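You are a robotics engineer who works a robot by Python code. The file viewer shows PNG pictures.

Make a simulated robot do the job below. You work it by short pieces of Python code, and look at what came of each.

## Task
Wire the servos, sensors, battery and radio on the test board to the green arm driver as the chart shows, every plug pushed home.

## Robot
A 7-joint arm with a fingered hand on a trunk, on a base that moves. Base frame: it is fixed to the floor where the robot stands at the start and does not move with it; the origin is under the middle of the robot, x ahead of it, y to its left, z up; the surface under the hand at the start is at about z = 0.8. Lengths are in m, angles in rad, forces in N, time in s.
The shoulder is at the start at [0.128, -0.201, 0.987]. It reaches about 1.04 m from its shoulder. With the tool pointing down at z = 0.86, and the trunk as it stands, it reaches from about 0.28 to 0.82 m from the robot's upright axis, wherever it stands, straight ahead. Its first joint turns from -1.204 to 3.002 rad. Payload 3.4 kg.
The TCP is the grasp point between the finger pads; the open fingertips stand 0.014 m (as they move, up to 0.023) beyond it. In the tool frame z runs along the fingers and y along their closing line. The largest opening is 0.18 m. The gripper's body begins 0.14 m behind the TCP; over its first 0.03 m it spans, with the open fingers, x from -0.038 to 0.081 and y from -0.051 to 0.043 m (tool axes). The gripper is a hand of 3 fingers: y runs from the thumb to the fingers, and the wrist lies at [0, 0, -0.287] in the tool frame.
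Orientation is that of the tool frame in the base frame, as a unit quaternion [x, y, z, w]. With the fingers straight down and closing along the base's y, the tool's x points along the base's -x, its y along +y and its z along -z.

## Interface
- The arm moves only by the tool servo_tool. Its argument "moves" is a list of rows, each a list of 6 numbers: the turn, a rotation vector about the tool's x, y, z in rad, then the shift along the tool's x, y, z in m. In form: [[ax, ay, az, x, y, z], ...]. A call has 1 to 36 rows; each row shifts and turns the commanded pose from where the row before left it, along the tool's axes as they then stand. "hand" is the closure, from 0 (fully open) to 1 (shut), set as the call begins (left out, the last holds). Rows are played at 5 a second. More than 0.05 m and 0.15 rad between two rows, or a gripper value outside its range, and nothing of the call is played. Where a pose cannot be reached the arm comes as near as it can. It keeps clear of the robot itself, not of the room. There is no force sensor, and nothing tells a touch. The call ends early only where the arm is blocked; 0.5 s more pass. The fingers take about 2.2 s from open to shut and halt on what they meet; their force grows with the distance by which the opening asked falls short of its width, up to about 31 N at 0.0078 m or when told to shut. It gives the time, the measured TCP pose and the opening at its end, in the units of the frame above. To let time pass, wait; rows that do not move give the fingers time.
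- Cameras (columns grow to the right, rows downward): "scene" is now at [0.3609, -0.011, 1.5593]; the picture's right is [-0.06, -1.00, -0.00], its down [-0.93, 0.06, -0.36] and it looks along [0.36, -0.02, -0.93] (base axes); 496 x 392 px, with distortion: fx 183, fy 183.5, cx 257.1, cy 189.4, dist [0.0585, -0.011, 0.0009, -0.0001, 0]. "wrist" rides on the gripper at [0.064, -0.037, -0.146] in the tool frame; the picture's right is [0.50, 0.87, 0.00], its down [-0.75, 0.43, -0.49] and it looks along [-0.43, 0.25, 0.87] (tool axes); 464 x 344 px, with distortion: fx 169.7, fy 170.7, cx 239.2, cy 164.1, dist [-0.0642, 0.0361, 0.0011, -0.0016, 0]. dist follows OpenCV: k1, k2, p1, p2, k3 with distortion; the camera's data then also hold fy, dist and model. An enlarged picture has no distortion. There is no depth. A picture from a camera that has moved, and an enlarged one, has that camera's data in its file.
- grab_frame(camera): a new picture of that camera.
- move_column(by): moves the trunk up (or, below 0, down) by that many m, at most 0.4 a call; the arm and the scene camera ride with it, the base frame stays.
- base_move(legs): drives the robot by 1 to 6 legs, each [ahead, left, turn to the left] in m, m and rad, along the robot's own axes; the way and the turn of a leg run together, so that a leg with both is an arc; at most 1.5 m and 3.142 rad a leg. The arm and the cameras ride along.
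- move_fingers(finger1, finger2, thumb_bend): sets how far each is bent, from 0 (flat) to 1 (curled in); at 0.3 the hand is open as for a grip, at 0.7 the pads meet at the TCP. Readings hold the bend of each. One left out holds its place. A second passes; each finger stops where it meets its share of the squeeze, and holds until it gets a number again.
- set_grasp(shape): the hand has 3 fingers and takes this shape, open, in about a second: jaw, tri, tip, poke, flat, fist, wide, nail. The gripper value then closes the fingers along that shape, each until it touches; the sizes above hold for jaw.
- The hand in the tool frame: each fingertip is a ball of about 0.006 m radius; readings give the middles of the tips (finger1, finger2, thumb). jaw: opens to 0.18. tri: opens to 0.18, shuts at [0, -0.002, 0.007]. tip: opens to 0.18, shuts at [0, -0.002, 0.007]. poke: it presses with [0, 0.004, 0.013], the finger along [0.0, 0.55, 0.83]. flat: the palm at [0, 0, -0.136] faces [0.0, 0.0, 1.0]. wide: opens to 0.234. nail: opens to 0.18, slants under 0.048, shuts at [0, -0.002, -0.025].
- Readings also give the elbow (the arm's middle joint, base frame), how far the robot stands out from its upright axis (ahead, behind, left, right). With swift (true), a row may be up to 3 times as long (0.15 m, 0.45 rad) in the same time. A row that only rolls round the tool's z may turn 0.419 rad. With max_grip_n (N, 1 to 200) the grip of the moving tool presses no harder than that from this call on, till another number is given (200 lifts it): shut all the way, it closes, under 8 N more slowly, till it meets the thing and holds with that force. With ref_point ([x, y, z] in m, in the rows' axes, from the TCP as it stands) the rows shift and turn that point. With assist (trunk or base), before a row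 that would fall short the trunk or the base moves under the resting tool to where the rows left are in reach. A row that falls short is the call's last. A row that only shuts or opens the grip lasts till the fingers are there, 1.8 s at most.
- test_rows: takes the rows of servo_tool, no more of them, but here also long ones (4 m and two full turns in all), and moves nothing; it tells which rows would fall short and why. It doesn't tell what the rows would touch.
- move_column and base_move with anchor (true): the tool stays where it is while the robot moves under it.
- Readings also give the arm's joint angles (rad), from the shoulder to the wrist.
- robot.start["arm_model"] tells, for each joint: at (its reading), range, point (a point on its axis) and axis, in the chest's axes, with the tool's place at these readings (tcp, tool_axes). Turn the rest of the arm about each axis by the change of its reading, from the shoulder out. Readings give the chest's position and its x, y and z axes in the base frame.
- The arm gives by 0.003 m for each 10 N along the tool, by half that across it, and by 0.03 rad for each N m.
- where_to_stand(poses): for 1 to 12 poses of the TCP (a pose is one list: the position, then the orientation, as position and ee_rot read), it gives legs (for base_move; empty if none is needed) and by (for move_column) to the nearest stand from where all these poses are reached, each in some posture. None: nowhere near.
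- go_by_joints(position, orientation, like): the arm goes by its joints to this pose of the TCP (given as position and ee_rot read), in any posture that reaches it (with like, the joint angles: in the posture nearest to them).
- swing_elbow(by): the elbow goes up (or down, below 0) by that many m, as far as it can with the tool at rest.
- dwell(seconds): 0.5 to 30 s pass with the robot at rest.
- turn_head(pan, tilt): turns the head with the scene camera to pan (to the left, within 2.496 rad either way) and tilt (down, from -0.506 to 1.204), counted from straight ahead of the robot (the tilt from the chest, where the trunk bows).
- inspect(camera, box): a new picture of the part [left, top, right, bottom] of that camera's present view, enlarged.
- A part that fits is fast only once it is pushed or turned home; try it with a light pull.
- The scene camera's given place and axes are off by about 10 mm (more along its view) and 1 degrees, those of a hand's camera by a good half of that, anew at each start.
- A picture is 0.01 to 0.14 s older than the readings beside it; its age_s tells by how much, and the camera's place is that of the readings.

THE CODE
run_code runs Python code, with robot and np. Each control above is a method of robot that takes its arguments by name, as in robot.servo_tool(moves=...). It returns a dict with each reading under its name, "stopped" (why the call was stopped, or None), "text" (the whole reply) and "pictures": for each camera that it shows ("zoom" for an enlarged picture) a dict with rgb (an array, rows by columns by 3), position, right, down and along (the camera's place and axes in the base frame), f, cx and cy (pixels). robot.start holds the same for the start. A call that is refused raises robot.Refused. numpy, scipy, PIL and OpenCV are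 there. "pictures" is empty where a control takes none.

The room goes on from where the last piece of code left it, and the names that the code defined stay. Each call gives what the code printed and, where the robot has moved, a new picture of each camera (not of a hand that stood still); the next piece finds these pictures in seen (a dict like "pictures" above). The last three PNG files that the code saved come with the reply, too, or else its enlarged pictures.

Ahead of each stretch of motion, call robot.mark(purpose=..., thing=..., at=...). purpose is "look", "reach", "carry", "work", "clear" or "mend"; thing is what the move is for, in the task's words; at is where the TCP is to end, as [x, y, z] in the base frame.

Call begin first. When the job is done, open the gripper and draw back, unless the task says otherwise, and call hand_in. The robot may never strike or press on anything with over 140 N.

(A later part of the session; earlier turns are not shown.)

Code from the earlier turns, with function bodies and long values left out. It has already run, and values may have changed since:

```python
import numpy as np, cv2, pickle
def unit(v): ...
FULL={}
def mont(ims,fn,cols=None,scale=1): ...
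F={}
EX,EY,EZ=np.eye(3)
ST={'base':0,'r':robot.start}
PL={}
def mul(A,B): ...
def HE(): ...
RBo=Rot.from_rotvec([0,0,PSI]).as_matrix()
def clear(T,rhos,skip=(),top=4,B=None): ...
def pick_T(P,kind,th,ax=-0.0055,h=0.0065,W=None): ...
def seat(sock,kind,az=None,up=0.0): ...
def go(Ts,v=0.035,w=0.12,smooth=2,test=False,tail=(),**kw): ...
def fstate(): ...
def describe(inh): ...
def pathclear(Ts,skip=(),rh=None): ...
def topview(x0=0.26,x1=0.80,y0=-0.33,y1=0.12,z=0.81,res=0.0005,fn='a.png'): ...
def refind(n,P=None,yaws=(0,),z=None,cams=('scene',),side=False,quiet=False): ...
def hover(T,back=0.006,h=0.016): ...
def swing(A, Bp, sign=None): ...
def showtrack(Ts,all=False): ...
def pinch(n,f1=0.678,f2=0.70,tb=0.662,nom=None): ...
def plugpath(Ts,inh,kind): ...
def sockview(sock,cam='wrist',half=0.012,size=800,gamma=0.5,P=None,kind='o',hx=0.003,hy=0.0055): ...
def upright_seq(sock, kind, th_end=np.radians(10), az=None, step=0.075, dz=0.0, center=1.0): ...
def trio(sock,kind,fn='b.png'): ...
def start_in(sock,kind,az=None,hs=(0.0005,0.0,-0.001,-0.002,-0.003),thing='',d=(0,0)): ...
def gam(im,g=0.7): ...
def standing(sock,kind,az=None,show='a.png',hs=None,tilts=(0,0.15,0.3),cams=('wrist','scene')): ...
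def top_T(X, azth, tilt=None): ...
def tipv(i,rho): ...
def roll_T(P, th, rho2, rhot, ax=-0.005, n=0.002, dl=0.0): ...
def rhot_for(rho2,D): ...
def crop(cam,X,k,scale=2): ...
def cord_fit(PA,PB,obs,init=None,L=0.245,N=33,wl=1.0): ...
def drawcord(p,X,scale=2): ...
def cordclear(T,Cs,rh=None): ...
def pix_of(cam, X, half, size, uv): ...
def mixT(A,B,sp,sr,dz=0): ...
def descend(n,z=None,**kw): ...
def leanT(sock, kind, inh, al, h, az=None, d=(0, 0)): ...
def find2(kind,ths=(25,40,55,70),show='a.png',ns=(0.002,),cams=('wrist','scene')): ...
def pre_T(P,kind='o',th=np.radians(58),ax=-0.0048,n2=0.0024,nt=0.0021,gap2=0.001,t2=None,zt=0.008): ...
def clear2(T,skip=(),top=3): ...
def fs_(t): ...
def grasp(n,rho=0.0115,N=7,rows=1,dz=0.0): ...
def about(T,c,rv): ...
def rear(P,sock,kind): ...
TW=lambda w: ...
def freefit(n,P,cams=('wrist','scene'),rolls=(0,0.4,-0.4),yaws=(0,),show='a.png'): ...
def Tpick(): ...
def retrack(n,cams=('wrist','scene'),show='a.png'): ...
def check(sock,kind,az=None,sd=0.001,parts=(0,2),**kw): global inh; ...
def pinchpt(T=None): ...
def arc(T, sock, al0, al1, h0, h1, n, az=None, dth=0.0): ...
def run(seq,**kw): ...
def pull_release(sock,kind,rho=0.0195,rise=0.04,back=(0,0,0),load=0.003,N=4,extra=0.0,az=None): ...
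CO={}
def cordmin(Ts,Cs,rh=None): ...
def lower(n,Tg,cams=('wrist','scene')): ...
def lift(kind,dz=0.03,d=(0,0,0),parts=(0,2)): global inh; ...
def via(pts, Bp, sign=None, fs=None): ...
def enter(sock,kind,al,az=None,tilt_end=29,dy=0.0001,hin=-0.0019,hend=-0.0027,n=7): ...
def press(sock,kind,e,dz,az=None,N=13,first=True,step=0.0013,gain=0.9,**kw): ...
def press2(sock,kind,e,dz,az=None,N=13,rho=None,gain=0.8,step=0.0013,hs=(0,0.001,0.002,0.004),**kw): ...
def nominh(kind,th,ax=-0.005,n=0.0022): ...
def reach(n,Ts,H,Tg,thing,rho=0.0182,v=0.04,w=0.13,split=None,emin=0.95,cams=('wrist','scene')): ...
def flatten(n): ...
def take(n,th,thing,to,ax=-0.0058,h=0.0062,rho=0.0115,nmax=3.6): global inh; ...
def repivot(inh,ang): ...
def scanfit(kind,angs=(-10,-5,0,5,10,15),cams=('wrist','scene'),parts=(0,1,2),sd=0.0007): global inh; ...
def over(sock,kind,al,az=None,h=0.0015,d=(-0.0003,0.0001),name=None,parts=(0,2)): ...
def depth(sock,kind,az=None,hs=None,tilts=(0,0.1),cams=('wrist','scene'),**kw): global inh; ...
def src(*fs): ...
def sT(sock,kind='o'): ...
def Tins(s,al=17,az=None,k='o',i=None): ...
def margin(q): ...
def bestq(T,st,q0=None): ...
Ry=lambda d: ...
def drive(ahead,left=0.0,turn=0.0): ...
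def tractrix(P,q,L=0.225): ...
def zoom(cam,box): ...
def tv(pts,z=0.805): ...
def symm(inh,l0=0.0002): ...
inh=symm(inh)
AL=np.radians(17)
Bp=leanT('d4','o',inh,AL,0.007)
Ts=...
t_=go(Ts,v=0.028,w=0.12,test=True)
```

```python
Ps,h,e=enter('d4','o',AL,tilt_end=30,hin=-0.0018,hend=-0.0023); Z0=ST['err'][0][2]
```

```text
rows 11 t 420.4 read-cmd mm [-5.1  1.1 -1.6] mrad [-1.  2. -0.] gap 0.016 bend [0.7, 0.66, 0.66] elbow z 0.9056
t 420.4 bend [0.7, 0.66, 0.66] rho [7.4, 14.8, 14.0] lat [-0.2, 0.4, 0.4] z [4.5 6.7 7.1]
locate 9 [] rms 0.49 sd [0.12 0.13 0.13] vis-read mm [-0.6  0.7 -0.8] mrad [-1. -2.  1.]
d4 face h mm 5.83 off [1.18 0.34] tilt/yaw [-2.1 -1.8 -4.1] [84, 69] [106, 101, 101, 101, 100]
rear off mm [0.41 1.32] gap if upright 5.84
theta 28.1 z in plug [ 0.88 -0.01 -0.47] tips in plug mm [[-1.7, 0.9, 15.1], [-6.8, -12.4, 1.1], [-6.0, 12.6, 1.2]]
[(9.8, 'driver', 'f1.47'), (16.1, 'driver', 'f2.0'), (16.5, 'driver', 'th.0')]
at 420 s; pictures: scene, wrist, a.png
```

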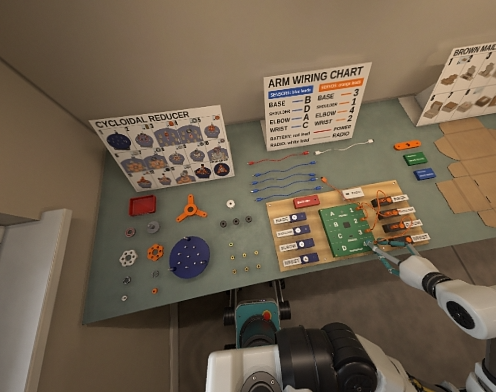

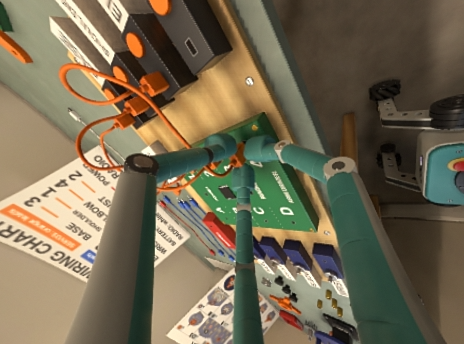

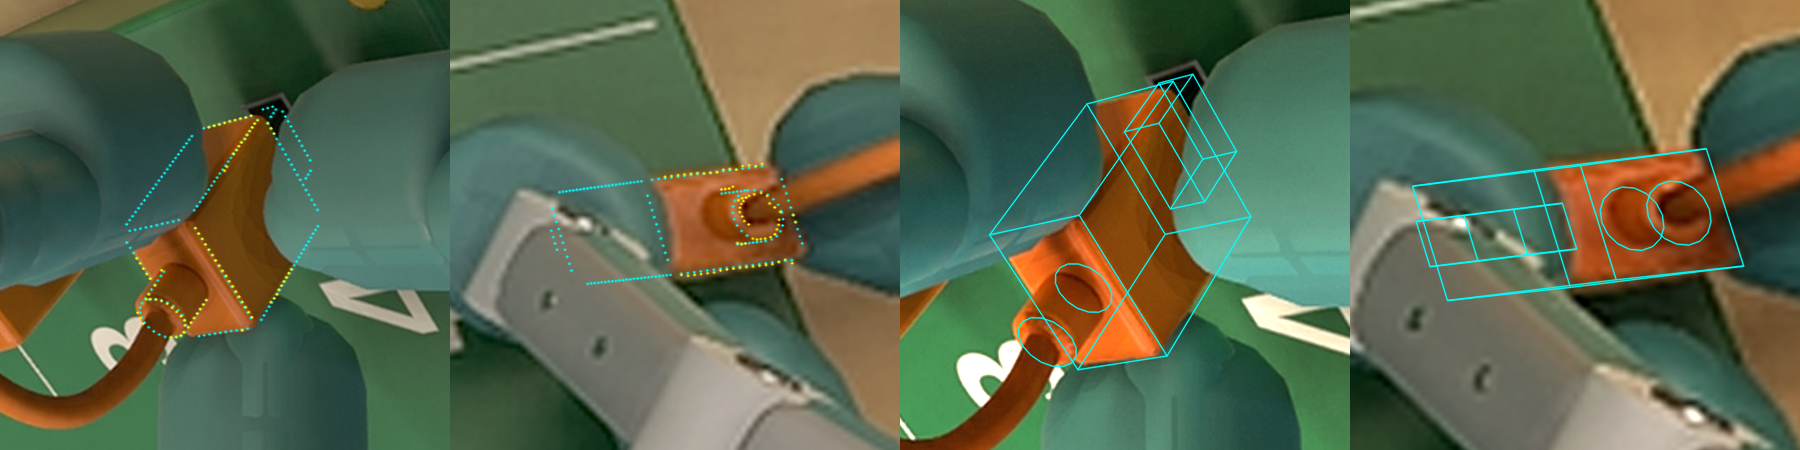

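```python
Ps,h,e=press('d4','o',e-np.array([0.0008,0,0]),0.0062)
```

```text
rows 7 t 422.4 read-cmd mm [-7.4 -0.7  1.8] mrad [-0. -0. -0.] gap 0.0148 bend [0.72, 0.67, 0.66] elbow z 0.9042
t 422.4 bend [0.72, 0.67, 0.66] rho [0.3, 14.1, 13.2] lat [-0.1, -0.5, 0.4] z [3.  6.2 6.3]
arm gave 3.4
locate 9 [] rms 0.55 sd [0.12 0.13 0.13] vis-read mm [ 0.6  1.6 -1.3] mrad [-0. -2.  1.]
d4 face h mm 4.17 off [-0.68 -0.13] tilt/yaw [ 0.7  1.2 -1.4] [48, 47] [60, 57, 56, 54, 50]
rear off mm [-0.18 -0.43] gap if upright 4.17
theta 31.3 z in plug [ 0.85  0.05 -0.52] tips in plug mm [[-4.2, 0.3, 9.2], [-4.5, -12.1, 1.4], [-5.4, 12.0, 2.2]]
[(10.5, 'driver', 'f1.47'), (13.1, 'driver', 'f2.0'), (13.7, 'driver', 'th.0')]
at 422 s; pictures: scene, wrist, a.png
```

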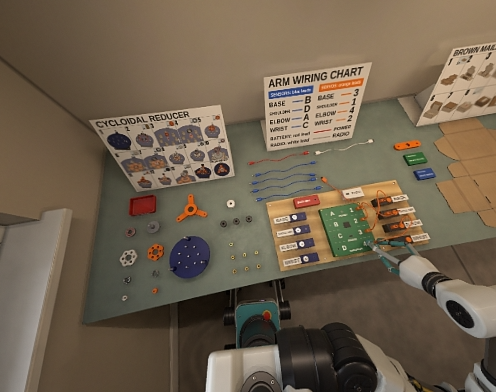

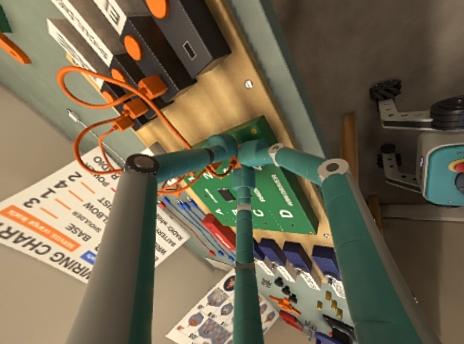

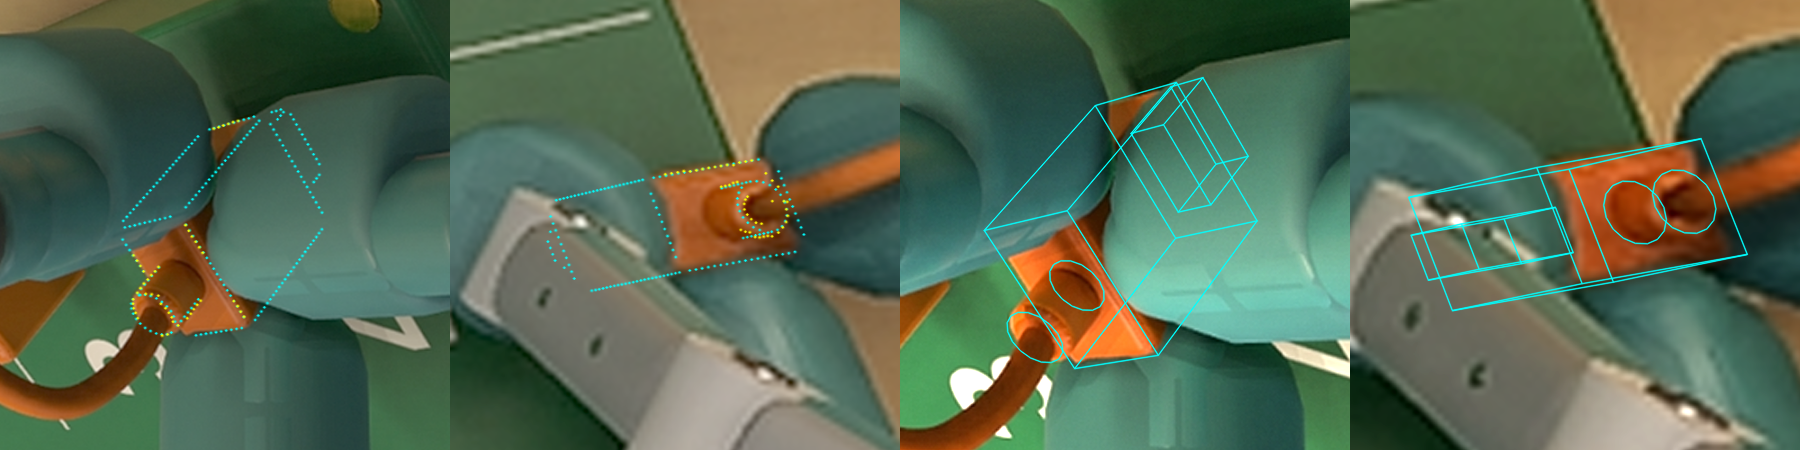

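```python
Ps,h,e=press2('d4','o',e-np.array([0.0004,0,0]),0.006,rho=0.0097)
```

```text
rows 6 t 423.9 read-cmd mm [-7.7  0.6  2.1] mrad [-2. -3.  2.] gap 0.0151 bend [0.72, 0.67, 0.66] elbow z 0.9001
t 423.9 bend [0.72, 0.67, 0.66] rho [0.0, 14.1, 13.2] lat [0.1, -0.5, 0.4] z [2.1 6.2 6.3]
arm gives 3.7
locate 3 ['svlS', 'svlB', 'snlE'] rms 0.3 sd [0.22 0.19 0.29] vis-read mm [ 0.4  0.  -0.6] mrad [ 0.  2. -1.]
d4 face h mm -0.39 off [ 0.65 -0.27] tilt/yaw [ 0.1 -1.1 -4. ] [46, 46] [56, 56, 56, 56, 55]
rear off mm [ 0.26 -0.29] gap if upright -0.39
theta 28.8 z in plug [ 0.88  0.02 -0.48] tips in plug mm [[-5.1, 0.3, 10.0], [-4.2, -12.2, 2.5], [-4.9, 11.9, 2.2]]
[(6.3, 'driver', 'f1.47'), (8.1, 'driver', 'f2.0'), (8.7, 'driver', 'th.0')]
at 424 s; pictures: scene, wrist, a.png
```

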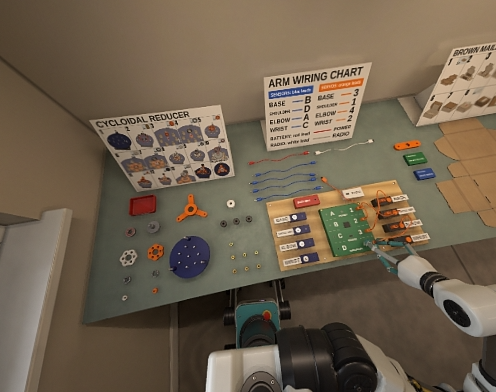

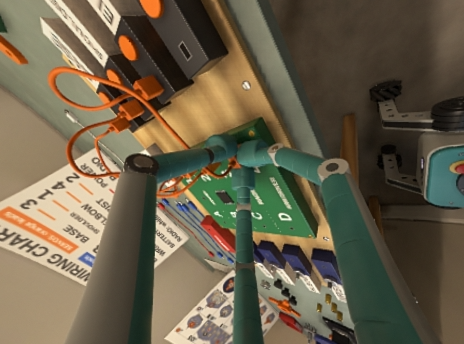

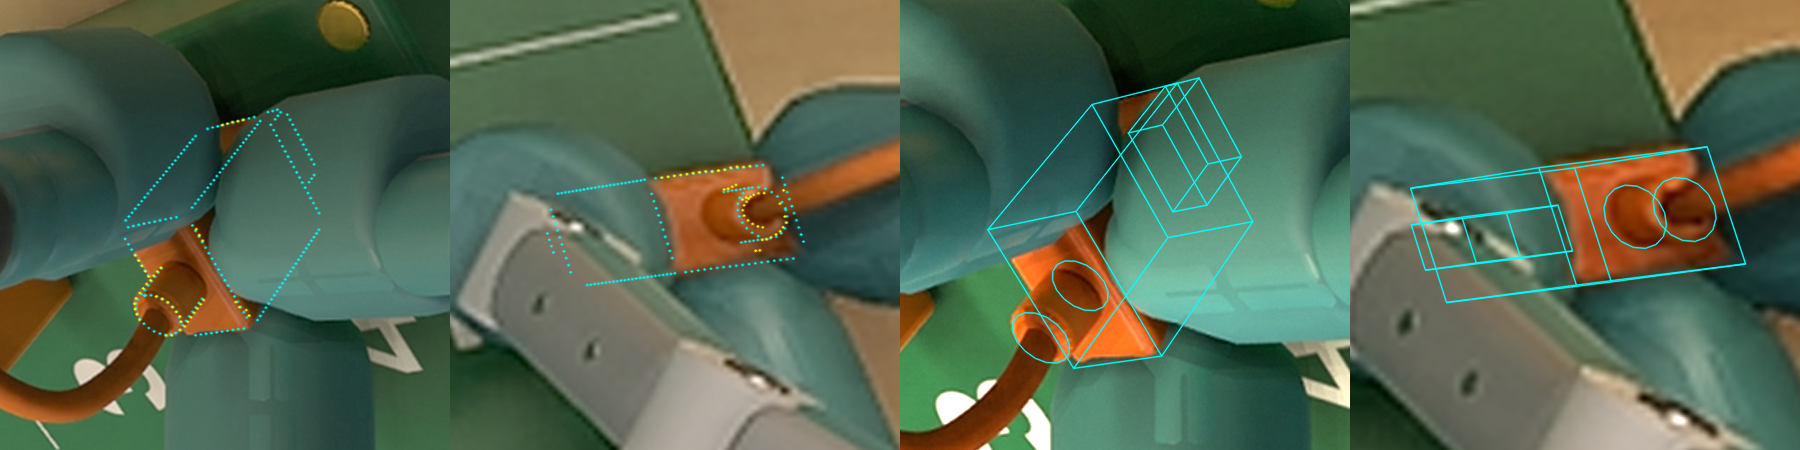

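```python
Ps,h=pull_release('d4','o',rho=0.0195,rise=0.045,back=RBo@[-0.018,0,0],load=0.0037,extra=0.001)
ims=refind('o3L'); mont(ims,'b.png'); im=topview(0.26,0.68,-0.3,0.12,0.84,0.0005,'c.png')
```

```text
rows 1 t 424.3 read-cmd mm [-7.8  0.6  2.9] mrad [-4. -4. -0.] gap 0.0152 bend [0.72, 0.67, 0.66] elbow z 0.9001
rows 4 t 425.4 read-cmd mm [-7.7 -0.3 -1.1] mrad [-1.  2. -0.] gap 0.0137 bend [0.71, 0.67, 0.66] elbow z 0.9035
t 425.4 bend [0.71, 0.67, 0.66] rho [2.9, 15.1, 13.5] lat [0.2, -1.2, 0.9] z [3.6 7.5 7.3]
rows 6 t 427.9 read-cmd mm [-7.   1.2 -2.1] mrad [-3.  1.  1.] gap 0.0287 bend [0.64, 0.64, 0.63] elbow z 0.9176
locate 9 [] rms 0.4 sd [0.14 0.16 0.16] vis-read mm [ 1.5  0.1 -0.1] mrad [ 2. -1.  0.]
d4 seated: face h mm 0.48 off [-0.21 -0.34] tilt/yaw [ 0.4 -1.  -2.6] [173] scores [(127, np.float64(0.5)), (125, np.float64(0.9)), (122, np.float64(1.1))]
d4 seated: face h mm -0.16 off [ 0.21 -0.16] tilt/yaw [ 0.2 -0.7 -2.5] [173, 88] scores [(200, np.float64(-0.2)), (199, np.float64(-0.2)), (197, np.float64(-0.2))]
o3L [0.6086 0.0368 0.805 ] 0.607 [176] 163 0.59
at 428 s; pictures: scene, wrist, a.png, b.png, c.png
```

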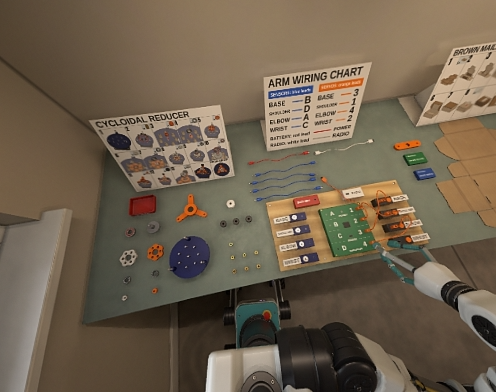

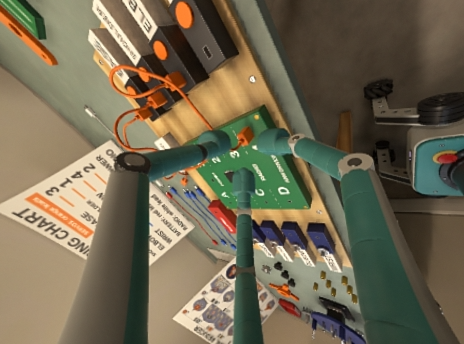

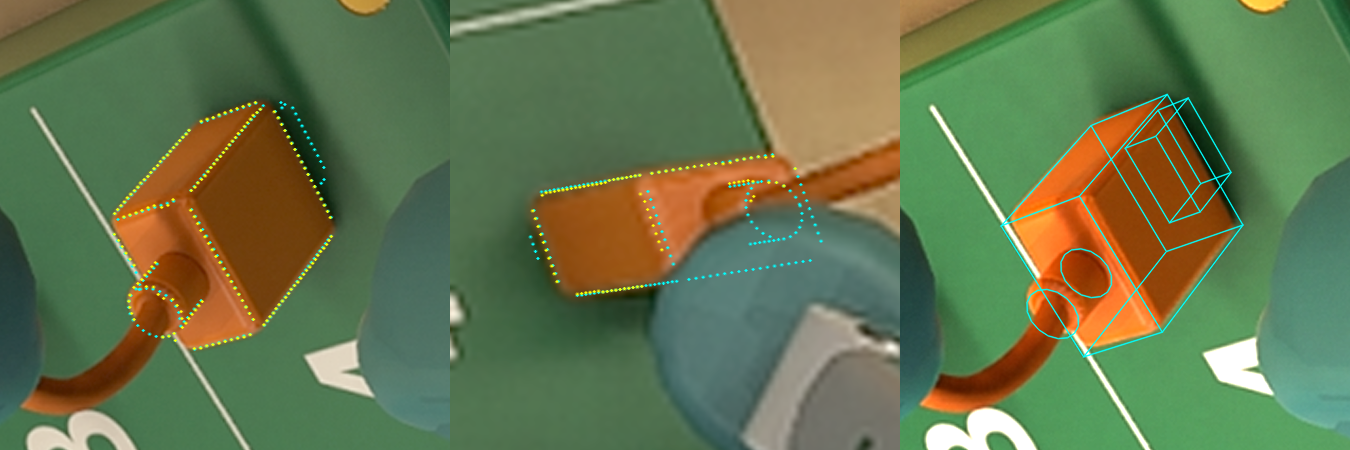

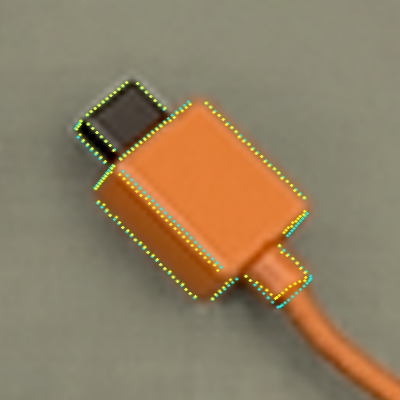

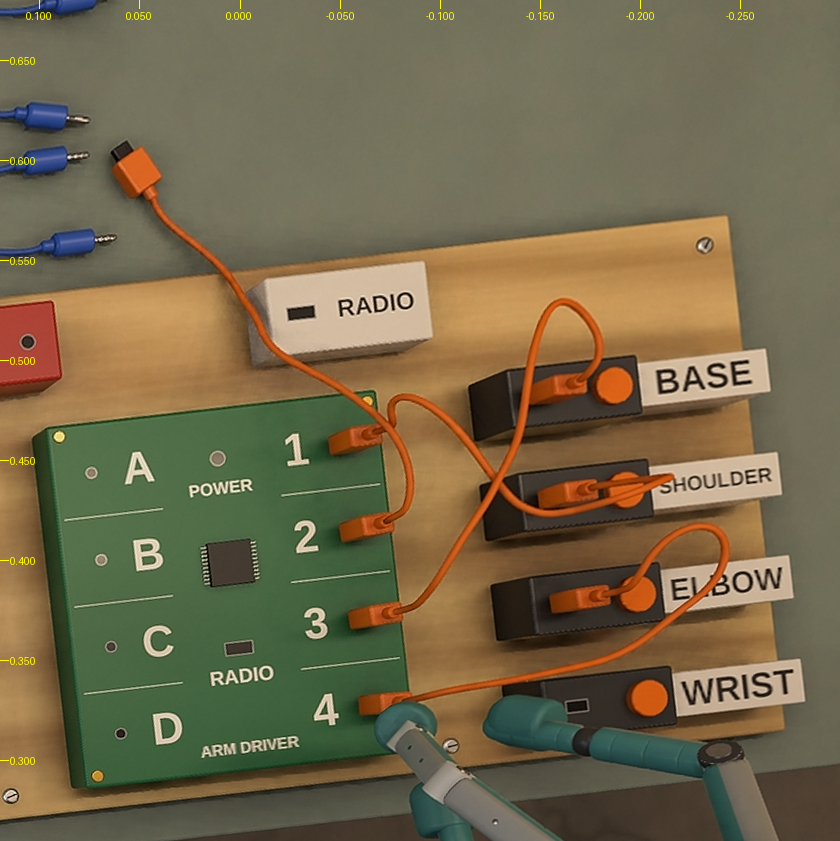

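```python
z_=0.84
CO['o4']=cord_fit(seat('svE','o'),seat('d4','o'),[tv([(0.386,-0.197),(0.408,-0.213),(0.418,-0.23),(0.402,-0.242),(0.375,-0.22),(0.352,-0.19),(0.34,-0.14),(0.333,-0.1)],z_),(FULL['wrist'],[(113,75),(125,68),(150,74),(175,90),(195,112),(150,100),(130,95)])],init=[[0.40,-0.18,0.90],[0.385,-0.19,0.925],[0.345,-0.15,0.915]])
print(CO['o4'][::4].round(3)); mont([drawcord(FULL['wrist'],CO['o4'],2)],'a.png')
TH=np.radians(52); Tg=pick_T(PL['o3L'],'o',TH,ax=-0.0058,h=0.0068); H=hover(Tg,0.002,0.011); print(clear(Tg,[0.0182]*3,top=6),cordclear(Tg,list(CO.values()),[0.0182]*3))
A=ST['tool']
for sg in (1,-1):
    f,an,ro=swing(A,H,sg); print(np.degrees([an,ro]))
    Ts=[(A[0]+[0.005,0.035,0.03],f(0.08)),(np.array([0.39,0.03,0.97]),f(0.35)),(np.array([0.50,0.045,0.955]),f(0.7)),(np.array([0.585,0.04,0.89]),f(0.95)),(H[0]+[0,0,0.025],f(1)),H]
    print(pathclear(Ts,rh=[0.0182]*3),cordmin(Ts,list(CO.values()),[0.0182]*3)); print(go(Ts,v=0.035,w=0.14,test=True)); showtrack(Ts,True)
```

```text
[[ 0.379 -0.161  0.868]
 [ 0.39  -0.181  0.872]
 [ 0.402 -0.193  0.89 ]
 [ 0.387 -0.18   0.91 ]
 [ 0.366 -0.16   0.912]
 [ 0.346 -0.142  0.899]
 [ 0.337 -0.118  0.885]
 [ 0.332 -0.089  0.879]
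 [ 0.328 -0.07   0.86 ]]
[(0.0, 'table', 'f2.0'), (2.3, 'o3L', 'th.0'), (5.6, 'b1R', 'th.48'), (13.2, 'board', 'th.50'), (26.8, 'b2R', 'f1.0'), (27.2, 'radio', 'f2.30')] (np.float64(11.6), 'th.1', np.float64(95.75))
[ 20.6785 155.287 ]
(((4.8, 'o3L', 'f2.0'), 47), 48) (14.1, 'th.0', 39)
would fall short: row 13, 14, 15, 16, 17, 18, 19, 20, 21, 22 (row 13: joint 7 at its end (1 is at the shoulder); short by 0.008 m and 0.07 rad; another posture of the arm reaches the last pose; with assist the robot looks for a place from which the rows are in reach)
[-0.66  1.13  1.9   2.29 -1.32  1.83  1.51] 0.0 elbow [-0.056 -0.185  0.929] wrist [ 0.162 -0.046  1.176]
[-0.5   1.46  1.69  2.19 -1.31  1.75  2.47] 0.0 elbow [ 0.056 -0.209  0.988] wrist [ 0.244 -0.006  1.215]
[-0.37  1.59  1.29  1.98 -1.34  1.47  3.  ] 88.3 elbow [ 0.1   -0.207  1.016] wrist [ 0.353 -0.027  1.191]
[-0.16  1.7   0.73  1.81 -1.24  1.11  3.  ] 226.7 elbow [ 0.122 -0.202  1.041] wrist [ 0.439 -0.057  1.118]
[ 0.1   1.82  0.24  1.78 -1.07  0.87  3.  ] 224.3 elbow [ 0.124 -0.195  1.078] wrist [ 0.458 -0.068  1.079]
[ 0.16  2.29 -0.33  1.94 -0.14  0.41  3.  ] 0.1 elbow [ 0.144 -0.121  1.226] wrist [ 0.458 -0.068  1.054]
max ik err mm 226.7
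[  20.6785 -204.713 ]
(((4.8, 'o3L', 'f2.0'), 52), 53) (14.1, 'th.0', 40)
every row is in reach
[-0.63  1.13  1.88  2.29 -1.32  1.84  1.01] 0.0 elbow [-0.052 -0.185  0.927] wrist [ 0.162 -0.046  1.176]
[-0.42  1.46  1.61  2.19 -1.31  1.76  0.28] 0.0 elbow [ 0.059 -0.209  0.986] wrist [ 0.244 -0.006  1.215]
[-0.3   1.6   1.22  1.98 -1.34  1.46 -1.1 ] 0.0 elbow [ 0.1   -0.207  1.017] wrist [ 0.353 -0.027  1.191]
[-0.35  1.68  0.95  1.81 -1.27  1.14 -2.2 ] 0.0 elbow [ 0.125 -0.203  1.032] wrist [ 0.439 -0.056  1.118]
[-0.41  1.69  0.88  1.77 -1.24  1.03 -2.46] 0.0 elbow [ 0.131 -0.202  1.03 ] wrist [ 0.458 -0.068  1.079]
[-0.42  1.68  0.83  1.78 -1.25  0.98 -2.47] 0.0 elbow [ 0.129 -0.203  1.025] wrist [ 0.458 -0.068  1.054]
max ik err mm 0.0
at 428 s; pictures: scene, wrist, a.png
```

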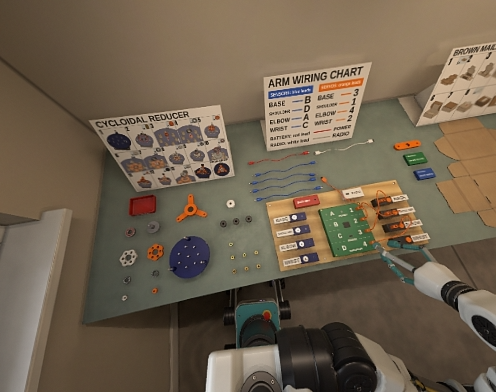

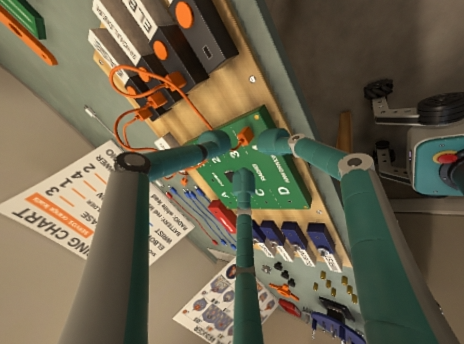

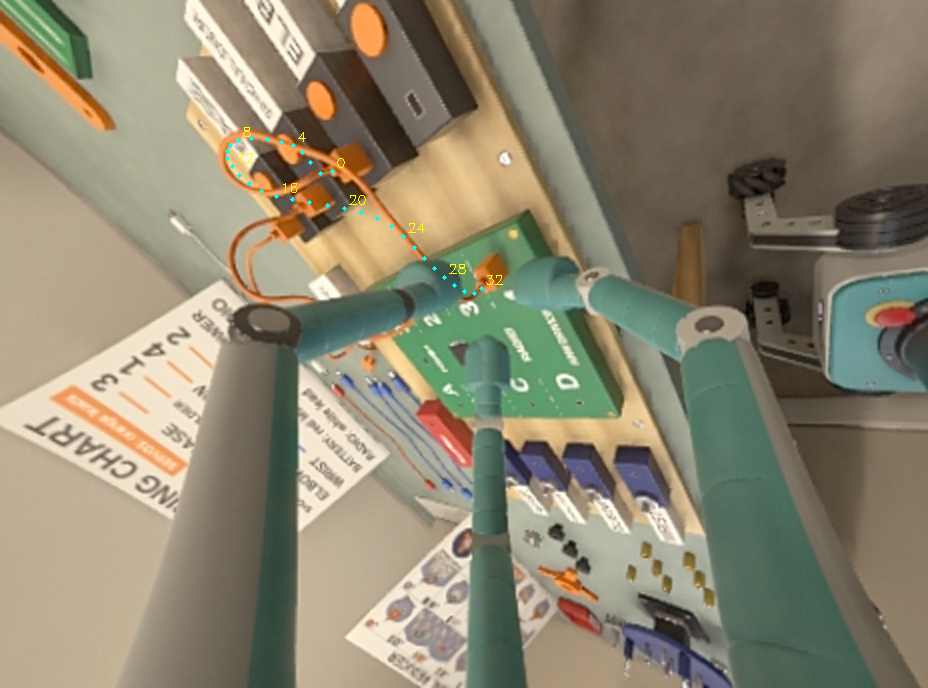

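```python
CO['o4']=cord_fit(seat('svE','o'),seat('d4','o'),[tv([(0.386,-0.197),(0.408,-0.213),(0.418,-0.23),(0.402,-0.242),(0.375,-0.22),(0.352,-0.19),(0.34,-0.14),(0.333,-0.1)],z_),(FULL['wrist'],[(113,78),(125,67),(155,74),(180,92),(205,122),(150,92),(128,96)])],init=[[0.395,-0.162,0.90],[0.405,-0.185,0.915],[0.38,-0.195,0.905],[0.35,-0.165,0.885],[0.337,-0.115,0.88]])
print(CO['o4'][::4].round(3)); mont([drawcord(FULL['wrist'],CO['o4'],2)],'b.png')
reach('o3L',Ts,H,Tg,'orange WRIST lead, second plug',rho=0.0182,v=0.035,w=0.14,split=12)
```

```text
[[ 0.379 -0.161  0.868]
 [ 0.391 -0.163  0.893]
 [ 0.402 -0.182  0.904]
 [ 0.378 -0.187  0.895]
 [ 0.357 -0.169  0.887]
 [ 0.344 -0.143  0.884]
 [ 0.337 -0.115  0.884]
 [ 0.332 -0.087  0.881]
 [ 0.328 -0.07   0.86 ]]
rows 12 t 430.9 read-cmd mm [-5.9 -1.  -2.3] mrad [-4.  4.  3.] gap 0.0252 bend [0.65, 0.64, 0.64] elbow z 0.9998
elbow [0.0616, -0.2061, 0.9998]
rows 17 t 434.8 read-cmd mm [-6.3  0.  -0.6] mrad [-2.  4.  1.] gap 0.0255 bend [0.65, 0.64, 0.64] elbow z 1.0058
locate 1 ['radT', 'ch3', 'ch2', 'b1R', 'o3L', 'b2R', 'b3R'] rms 0.76 sd [0.19 0.42 0.2 ] vis-read mm [ 1.1  1.1 -0. ] mrad [ 2.  1. -0.]
tool-aim mm [ 0.33 -0.14  1.49] mrad [-0.  5. -0.]
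t 434.8 bend [0.65, 0.64, 0.64] rho [18.2, 18.4, 19.7] lat [0.6, 0.3, -1.1] z [7.2 6.7 7.1]
o3L moved [ 0.1 -0.2 -0.3] yaw 0.601 pitch 0.1 roll -1.1 [162, 135] 232
tips in plug mm [[13.0, -1.2, 30.3], [-9.1, -16.2, 13.4], [-10.2, 16.1, 13.0]]
at 435 s; pictures: scene, wrist, b.png, a.png
```

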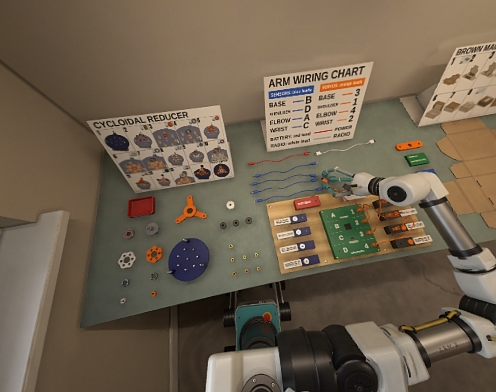

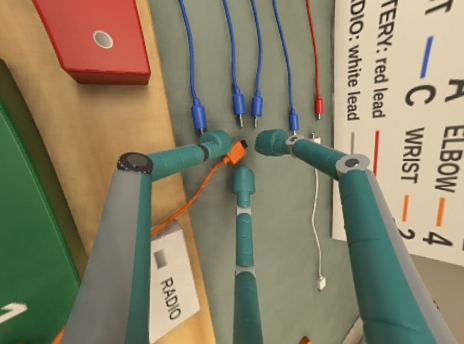

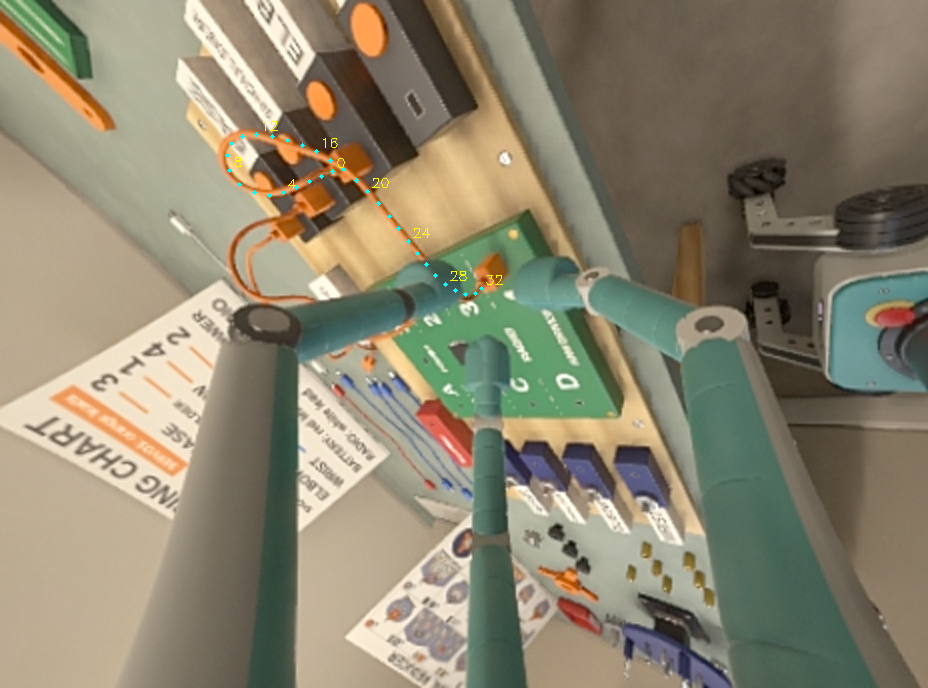

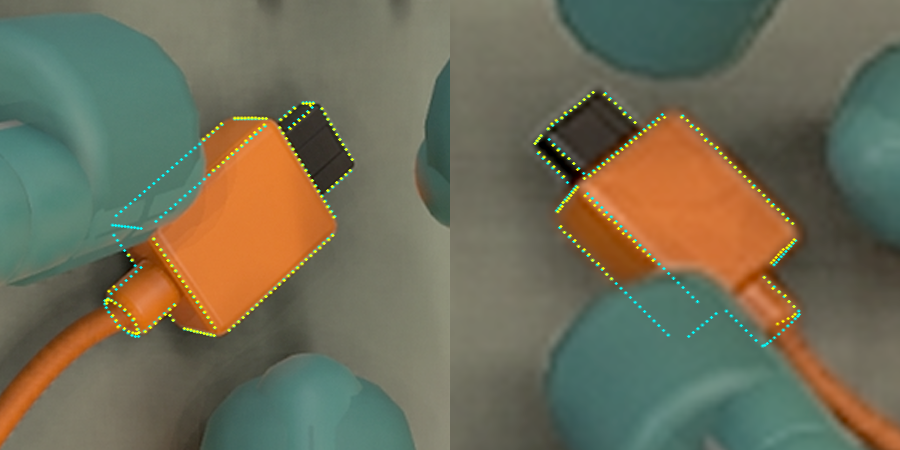

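```python
inh=nominh('o',52); ok=take('o3L',TH,'orange WRIST lead, second plug','svW',ax=-0.0053,h=0.0062); print(ok)
```

```text
rows 4 t 436.0 read-cmd mm [-7.7  1.3  1.8] mrad [ 1.  1. -1.] gap 0.0258 bend [0.65, 0.65, 0.64] elbow z 1.0058
locate 2 ['radT', 'ch3', 'ch2', 'b1R', 'o3L', 'b2R', 'b3R'] rms 0.81 sd [0.11 0.29 0.11] vis-read mm [ 1.5  1.  -0.7] mrad [ 3.  1. -0.]
tool-aim mm [-0.98  1.21  1.69] mrad [ 4. -2. -2.]
t 436.0 bend [0.65, 0.65, 0.64] rho [18.2, 18.4, 17.8] lat [0.6, 0.3, -0.3] z [7.2 6.7 7.4]
o3L moved [-0.  -0.  -0.7] yaw 0.603 pitch 0.1 roll -1.0 [199, 129] 238
tips in plug mm [[15.1, 0.6, 19.4], [-7.0, -14.3, 2.4], [-6.2, 16.8, 2.7]]
tips over table [23.9  7.2  6.9]
rows 1 t 436.9 read-cmd mm [-7.   0.  -1.3] mrad [2. 4. 3.] gap 0.018 bend [0.71, 0.67, 0.66] elbow z 1.001
t 436.9 bend [0.71, 0.67, 0.66] rho [6.3, 13.2, 12.9] lat [0.3, -2.2, -0.6] z [4.4 6.1 5.8]
locate 1 ['radT', 'ch3', 'ch2', 'ch5', 'b1R', 'b2R', 'b3R', 'b4R'] rms 0.86 sd [0.09 0.15 0.15] vis-read mm [1.2 1.9 0.2] mrad [-1.  0. -2.]
pinch dist 23.5 tips h [16.   7.9  6.8]
inh [71, 50] scores [(82, np.float64(0.5)), (80, np.float64(0.5)), (73, np.float64(1.0)), (73, np.float64(1.1)), (73, np.float64(1.1)), (72, np.float64(1.2))] moved mm [ 2.  -0.1  0.3] deg [5.4 2.5 3.9]
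theta 49.8 z in plug [ 0.65 -0.1  -0.76] tips in plug mm [[1.7, 1.5, 11.2], [-6.4, -10.7, 3.7], [-6.6, 12.6, 0.7]]
lowest mm -1.1
rows 6 t 438.6 read-cmd mm [-5.7  0.7 -2.9] mrad [2. 5. 2.] gap 0.0158 bend [0.7, 0.66, 0.66] elbow z 1.0083
t 438.6 bend [0.7, 0.66, 0.66] rho [7.6, 15.4, 14.2] lat [0.2, -0.9, -0.1] z [4.9 6.9 7.6]
locate 1 ['radT', 'ch3', 'ch2', 'b1R', 'b2R', 'b3R', 'b4R'] rms 0.72 sd [0.22 0.45 0.23] vis-read mm [0.1 0.7 0.2] mrad [-0.  0. -2.]
inh [91, 50] scores [(86, np.float64(1.6)), (85, np.float64(1.6)), (85, np.float64(1.5)), (77, np.float64(1.6)), (76, np.float64(1.5)), (74, np.float64(1.6))] moved mm [-0.5 -0.  -2.4] deg [-3.7 -4.5 -3.5]
pinch 26.1 theta 54.0 z in plug [ 0.59 -0.01 -0.81] tips in plug mm [[4.6, 0.9, 13.8], [-6.1, -12.7, 3.8], [-5.7, 13.3, 2.8]]
True
at 439 s; pictures: scene, wrist, a.png
```

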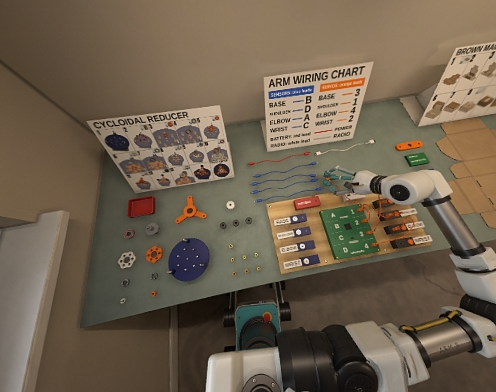

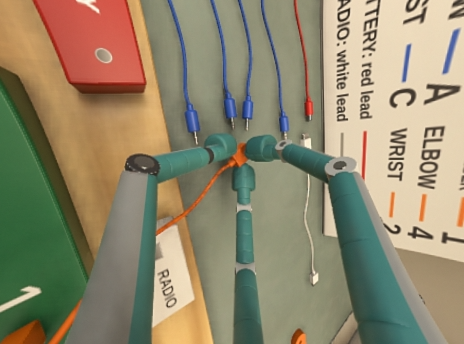

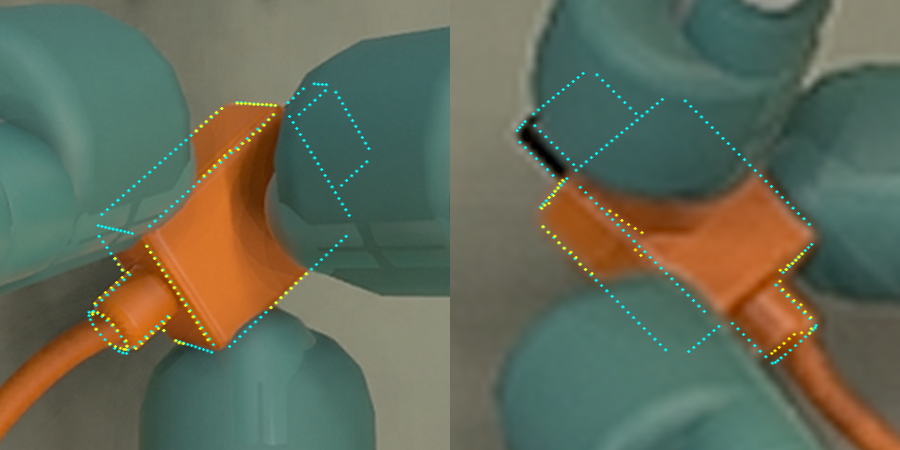

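```python
AL=np.radians(18); Bp=leanT('svW','o',inh,AL,0.007); Cs=[CO[k] for k in('o1','o2','o4')]
Ts=via([(0.565,0.005,0.90),(0.505,-0.06,0.985),(0.435,-0.125,1.0),(0.36,-0.165,0.98),(0.312,-0.172,0.93),(0.318,-0.169,0.885)],Bp,sign=1,fs=[0.04,0.25,0.52,0.8,0.97,1.0])
print(pathclear(Ts),cordmin(Ts,Cs),plugpath(Ts,inh,'o')); t_=go(Ts,v=0.03,w=0.14,test=True); print(t_); showtrack(Ts,True)
d2r=F['d2']+EZ*0.026
print([round(float(np.linalg.norm(mul(T,inh)[0]-mul(T,inh)[1][:,0]*0.016-d2r)),3) for T in Ts])
```

```text
swing, roll [ 16. 202.]
(((13.8, 'servoW', 'f1.47'), 61), 62) (5.3, 'f2.47', 47) (0.0064, 'servoW', 32, 33)
every row is in reach
[-0.53  1.58  1.26  1.79 -1.27  1.29 -2.29] 0.0 elbow [ 0.104 -0.207  1.002] wrist [ 0.414 -0.095  1.14 ]
[-0.25  1.53  1.29  1.7  -1.29  1.63 -1.59] 0.0 elbow [ 0.086 -0.209  0.994] wrist [ 0.349 -0.146  1.227]
[-0.18  1.4   1.44  1.69 -1.39  1.87 -0.73] 0.0 elbow [ 0.057 -0.208  0.958] wrist [ 0.271 -0.192  1.243]
[-0.37  1.23  1.74  1.77 -1.43  1.97  0.16] 0.0 elbow [-0.    -0.197  0.918] wrist [ 0.187 -0.209  1.222]
[-0.59  1.    1.86  1.92 -1.38  1.85  0.67] 0.0 elbow [-0.085 -0.164  0.891] wrist [ 0.134 -0.2    1.171]
[-0.61  0.91  1.76  1.99 -1.41  1.73  0.73] 0.0 elbow [-0.109 -0.147  0.875] wrist [ 0.14  -0.194  1.126]
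[-0.61  0.9   1.7   2.01 -1.44  1.67  0.73] 0.0 elbow [-0.111 -0.145  0.872] wrist [ 0.154 -0.192  1.106]
max ik err mm 0.0
[0.152, 0.147, 0.158, 0.174, 0.171, 0.148, 0.133]
at 439 s; pictures: scene, wrist
```

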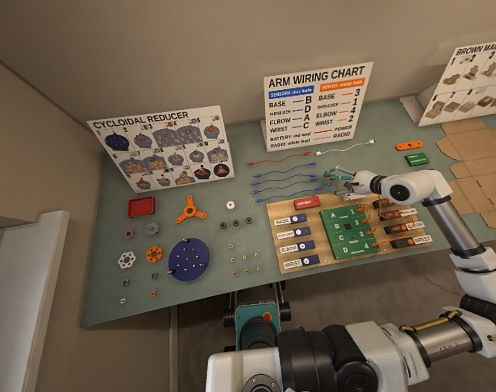

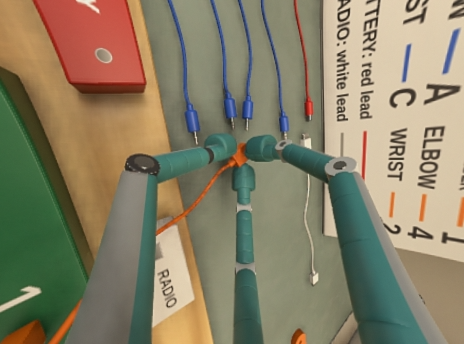

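```python
Ts=via([(0.565,0.005,0.90),(0.50,-0.055,0.972),(0.43,-0.115,0.982),(0.36,-0.152,0.958),(0.316,-0.168,0.918),(0.318,-0.168,0.885)],Bp,sign=1,fs=[0.04,0.25,0.52,0.8,0.97,1.0])
print(pathclear(Ts),cordmin(Ts[:-2],Cs),plugpath(Ts,inh,'o')); t_=go(Ts,v=0.03,w=0.14,test=True); print(t_)
print([round(float(np.linalg.norm(mul(T,inh)[0]-mul(T,inh)[1][:,0]*0.016-d2r)),3) for T in Ts])
if t_.startswith('every') and cordmin(Ts[:-2],Cs)[0]>8:
    go(Ts,v=0.03,w=0.14); fstate(); e=check('svW','o',sd=0.0015); trio('svW','o'); im=topview(0.26,0.58,-0.32,0.05,0.84,0.0005,'c.png')
```

```text
swing, roll [ 16. 202.]
(((13.8, 'servoW', 'f1.47'), 59), 60) (39.3, 'f2.47', 23) (0.0064, 'servoW', 31, 32)
every row is in reach
[0.152, 0.133, 0.137, 0.15, 0.16, 0.147, 0.133]
rows 31 t 445.3 read-cmd mm [-5.9  0.1 -0.8] mrad [-1.  8. -3.] gap 0.0176 bend [0.7, 0.66, 0.66] elbow z 0.8935
t 445.3 bend [0.7, 0.66, 0.66] rho [7.6, 15.4, 13.3] lat [0.2, -0.9, -0.1] z [4.9 6.9 5.7]
locate 8 [] rms 0.55 sd [0.24 0.2  0.26] vis-read mm [ 0.7  0.1 -1.7] mrad [ 1. -1.  2.]
inh [94, 56] scores [(96, np.float64(-0.6)), (96, np.float64(-0.7)), (94, np.float64(-0.7)), (91, np.float64(-1.5)), (91, np.float64(-1.4)), (91, np.float64(-1.4))] moved mm [ 0.3 -0.2  0.9] deg [ 2.4  5.8 -0.7]
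pinch 25.3 theta 48.1 z in plug [ 0.67 -0.04 -0.74] tips in plug mm [[3.0, 1.6, 13.2], [-6.5, -12.6, 2.8], [-7.2, 12.7, 2.4]]
rear off mm [ 6.55 -1.2 ] gap if upright 13.65
svW tip off mm [ 0.64 -0.88] tip h 6.64 face h 13.47 tilt/yaw deg [ 0.4 12.7 -2.3]
at 445 s; pictures: scene, wrist, a.png, b.png, c.png
```

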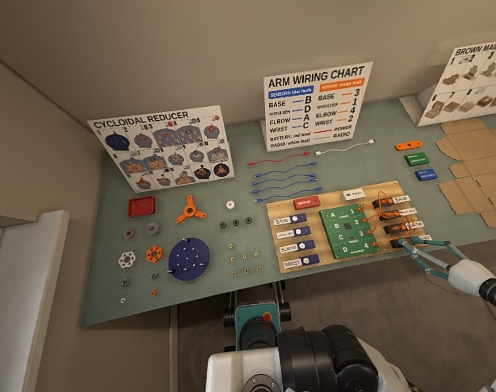

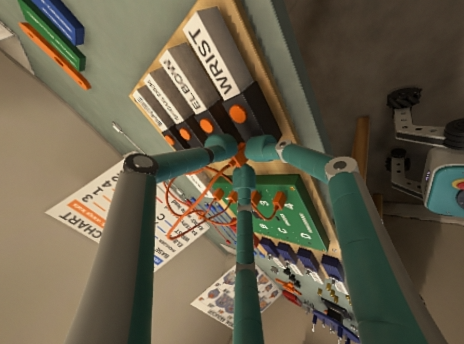

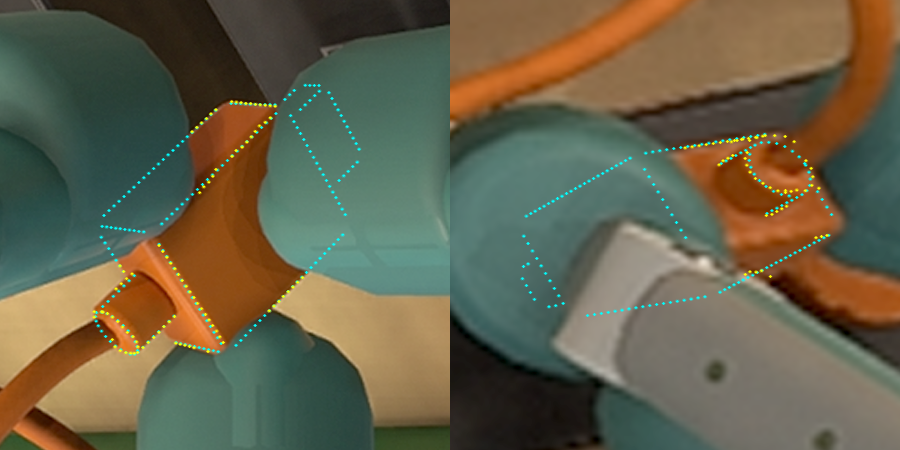

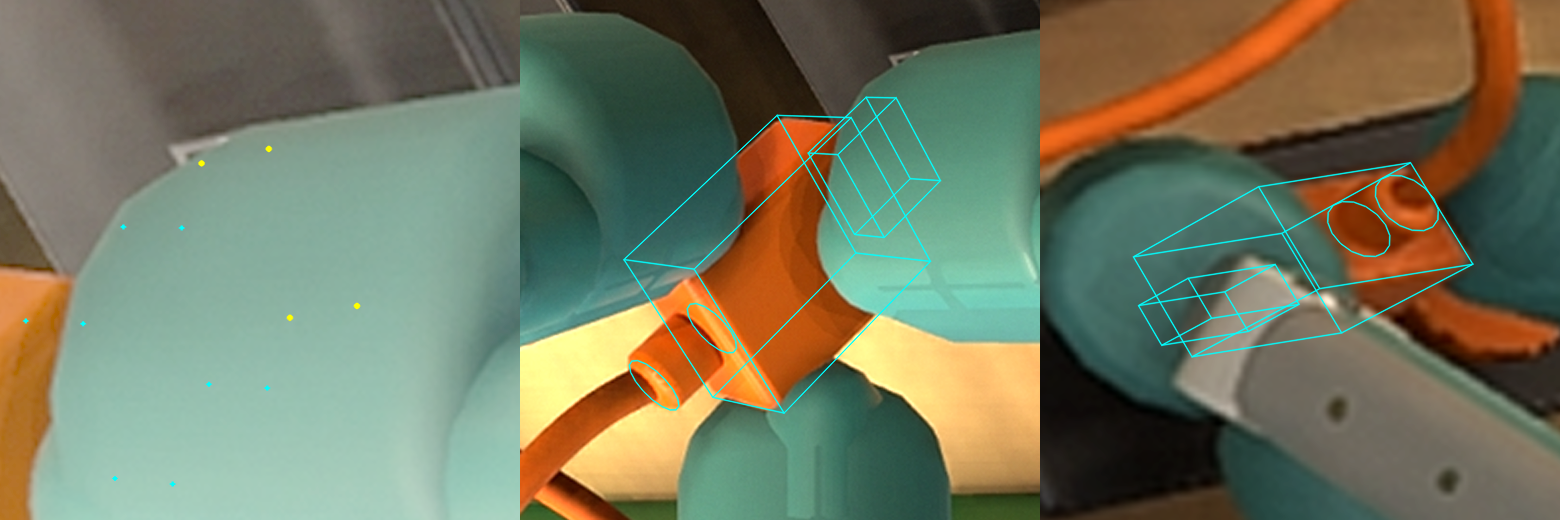

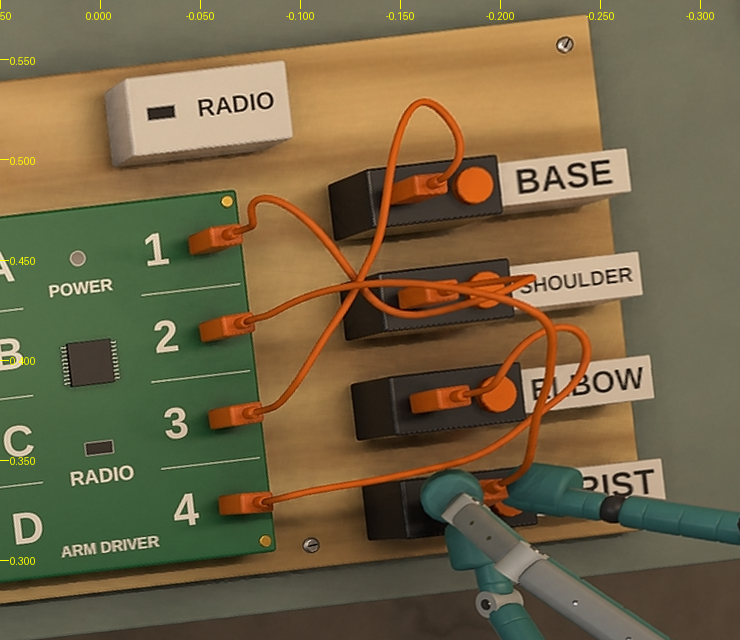

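```python
AL=np.radians(15); e=over('svW','o',AL,name='WRIST servo socket')
```

```text
rows 4 t 446.5 read-cmd mm [-4.8 -0.5 -1.4] mrad [-2.  6.  3.] gap 0.0176 bend [0.7, 0.66, 0.66] elbow z 0.9029
t 446.5 bend [0.7, 0.66, 0.66] rho [7.6, 15.4, 13.3] lat [0.2, -0.9, -0.1] z [4.9 6.9 5.7]
locate 9 [] rms 0.59 sd [0.24 0.18 0.25] vis-read mm [-0.2  0.6 -0.9] mrad [ 2. -2. -0.]
inh [96, 60] scores [(97, np.float64(-0.5)), (97, np.float64(-0.5)), (97, np.float64(-0.5)), (97, np.float64(-0.5)), (96, np.float64(-0.4)), (96, np.float64(-0.5))] moved mm [-0.2  0.2  0.4] deg [ 1.  -0.6 -0. ]
pinch 25.3 theta 48.7 z in plug [ 0.66 -0.05 -0.75] tips in plug mm [[3.3, 1.7, 12.7], [-6.3, -12.7, 2.6], [-7.0, 12.6, 1.9]]
rear off mm [ 6.66 -0.26] gap if upright 8.87
svW tip off mm [-0.49 -0.29] tip h 2.05 face h 8.8 tilt/yaw deg [-0.2 15.5 -0.8]
[(11.8, 'servoW', 'f1.47'), (18.6, 'svlabW', 'f1.47'), (18.6, 'svlabW', 'th.0')]
at 446 s; pictures: scene, wrist, a.png, b.png
```

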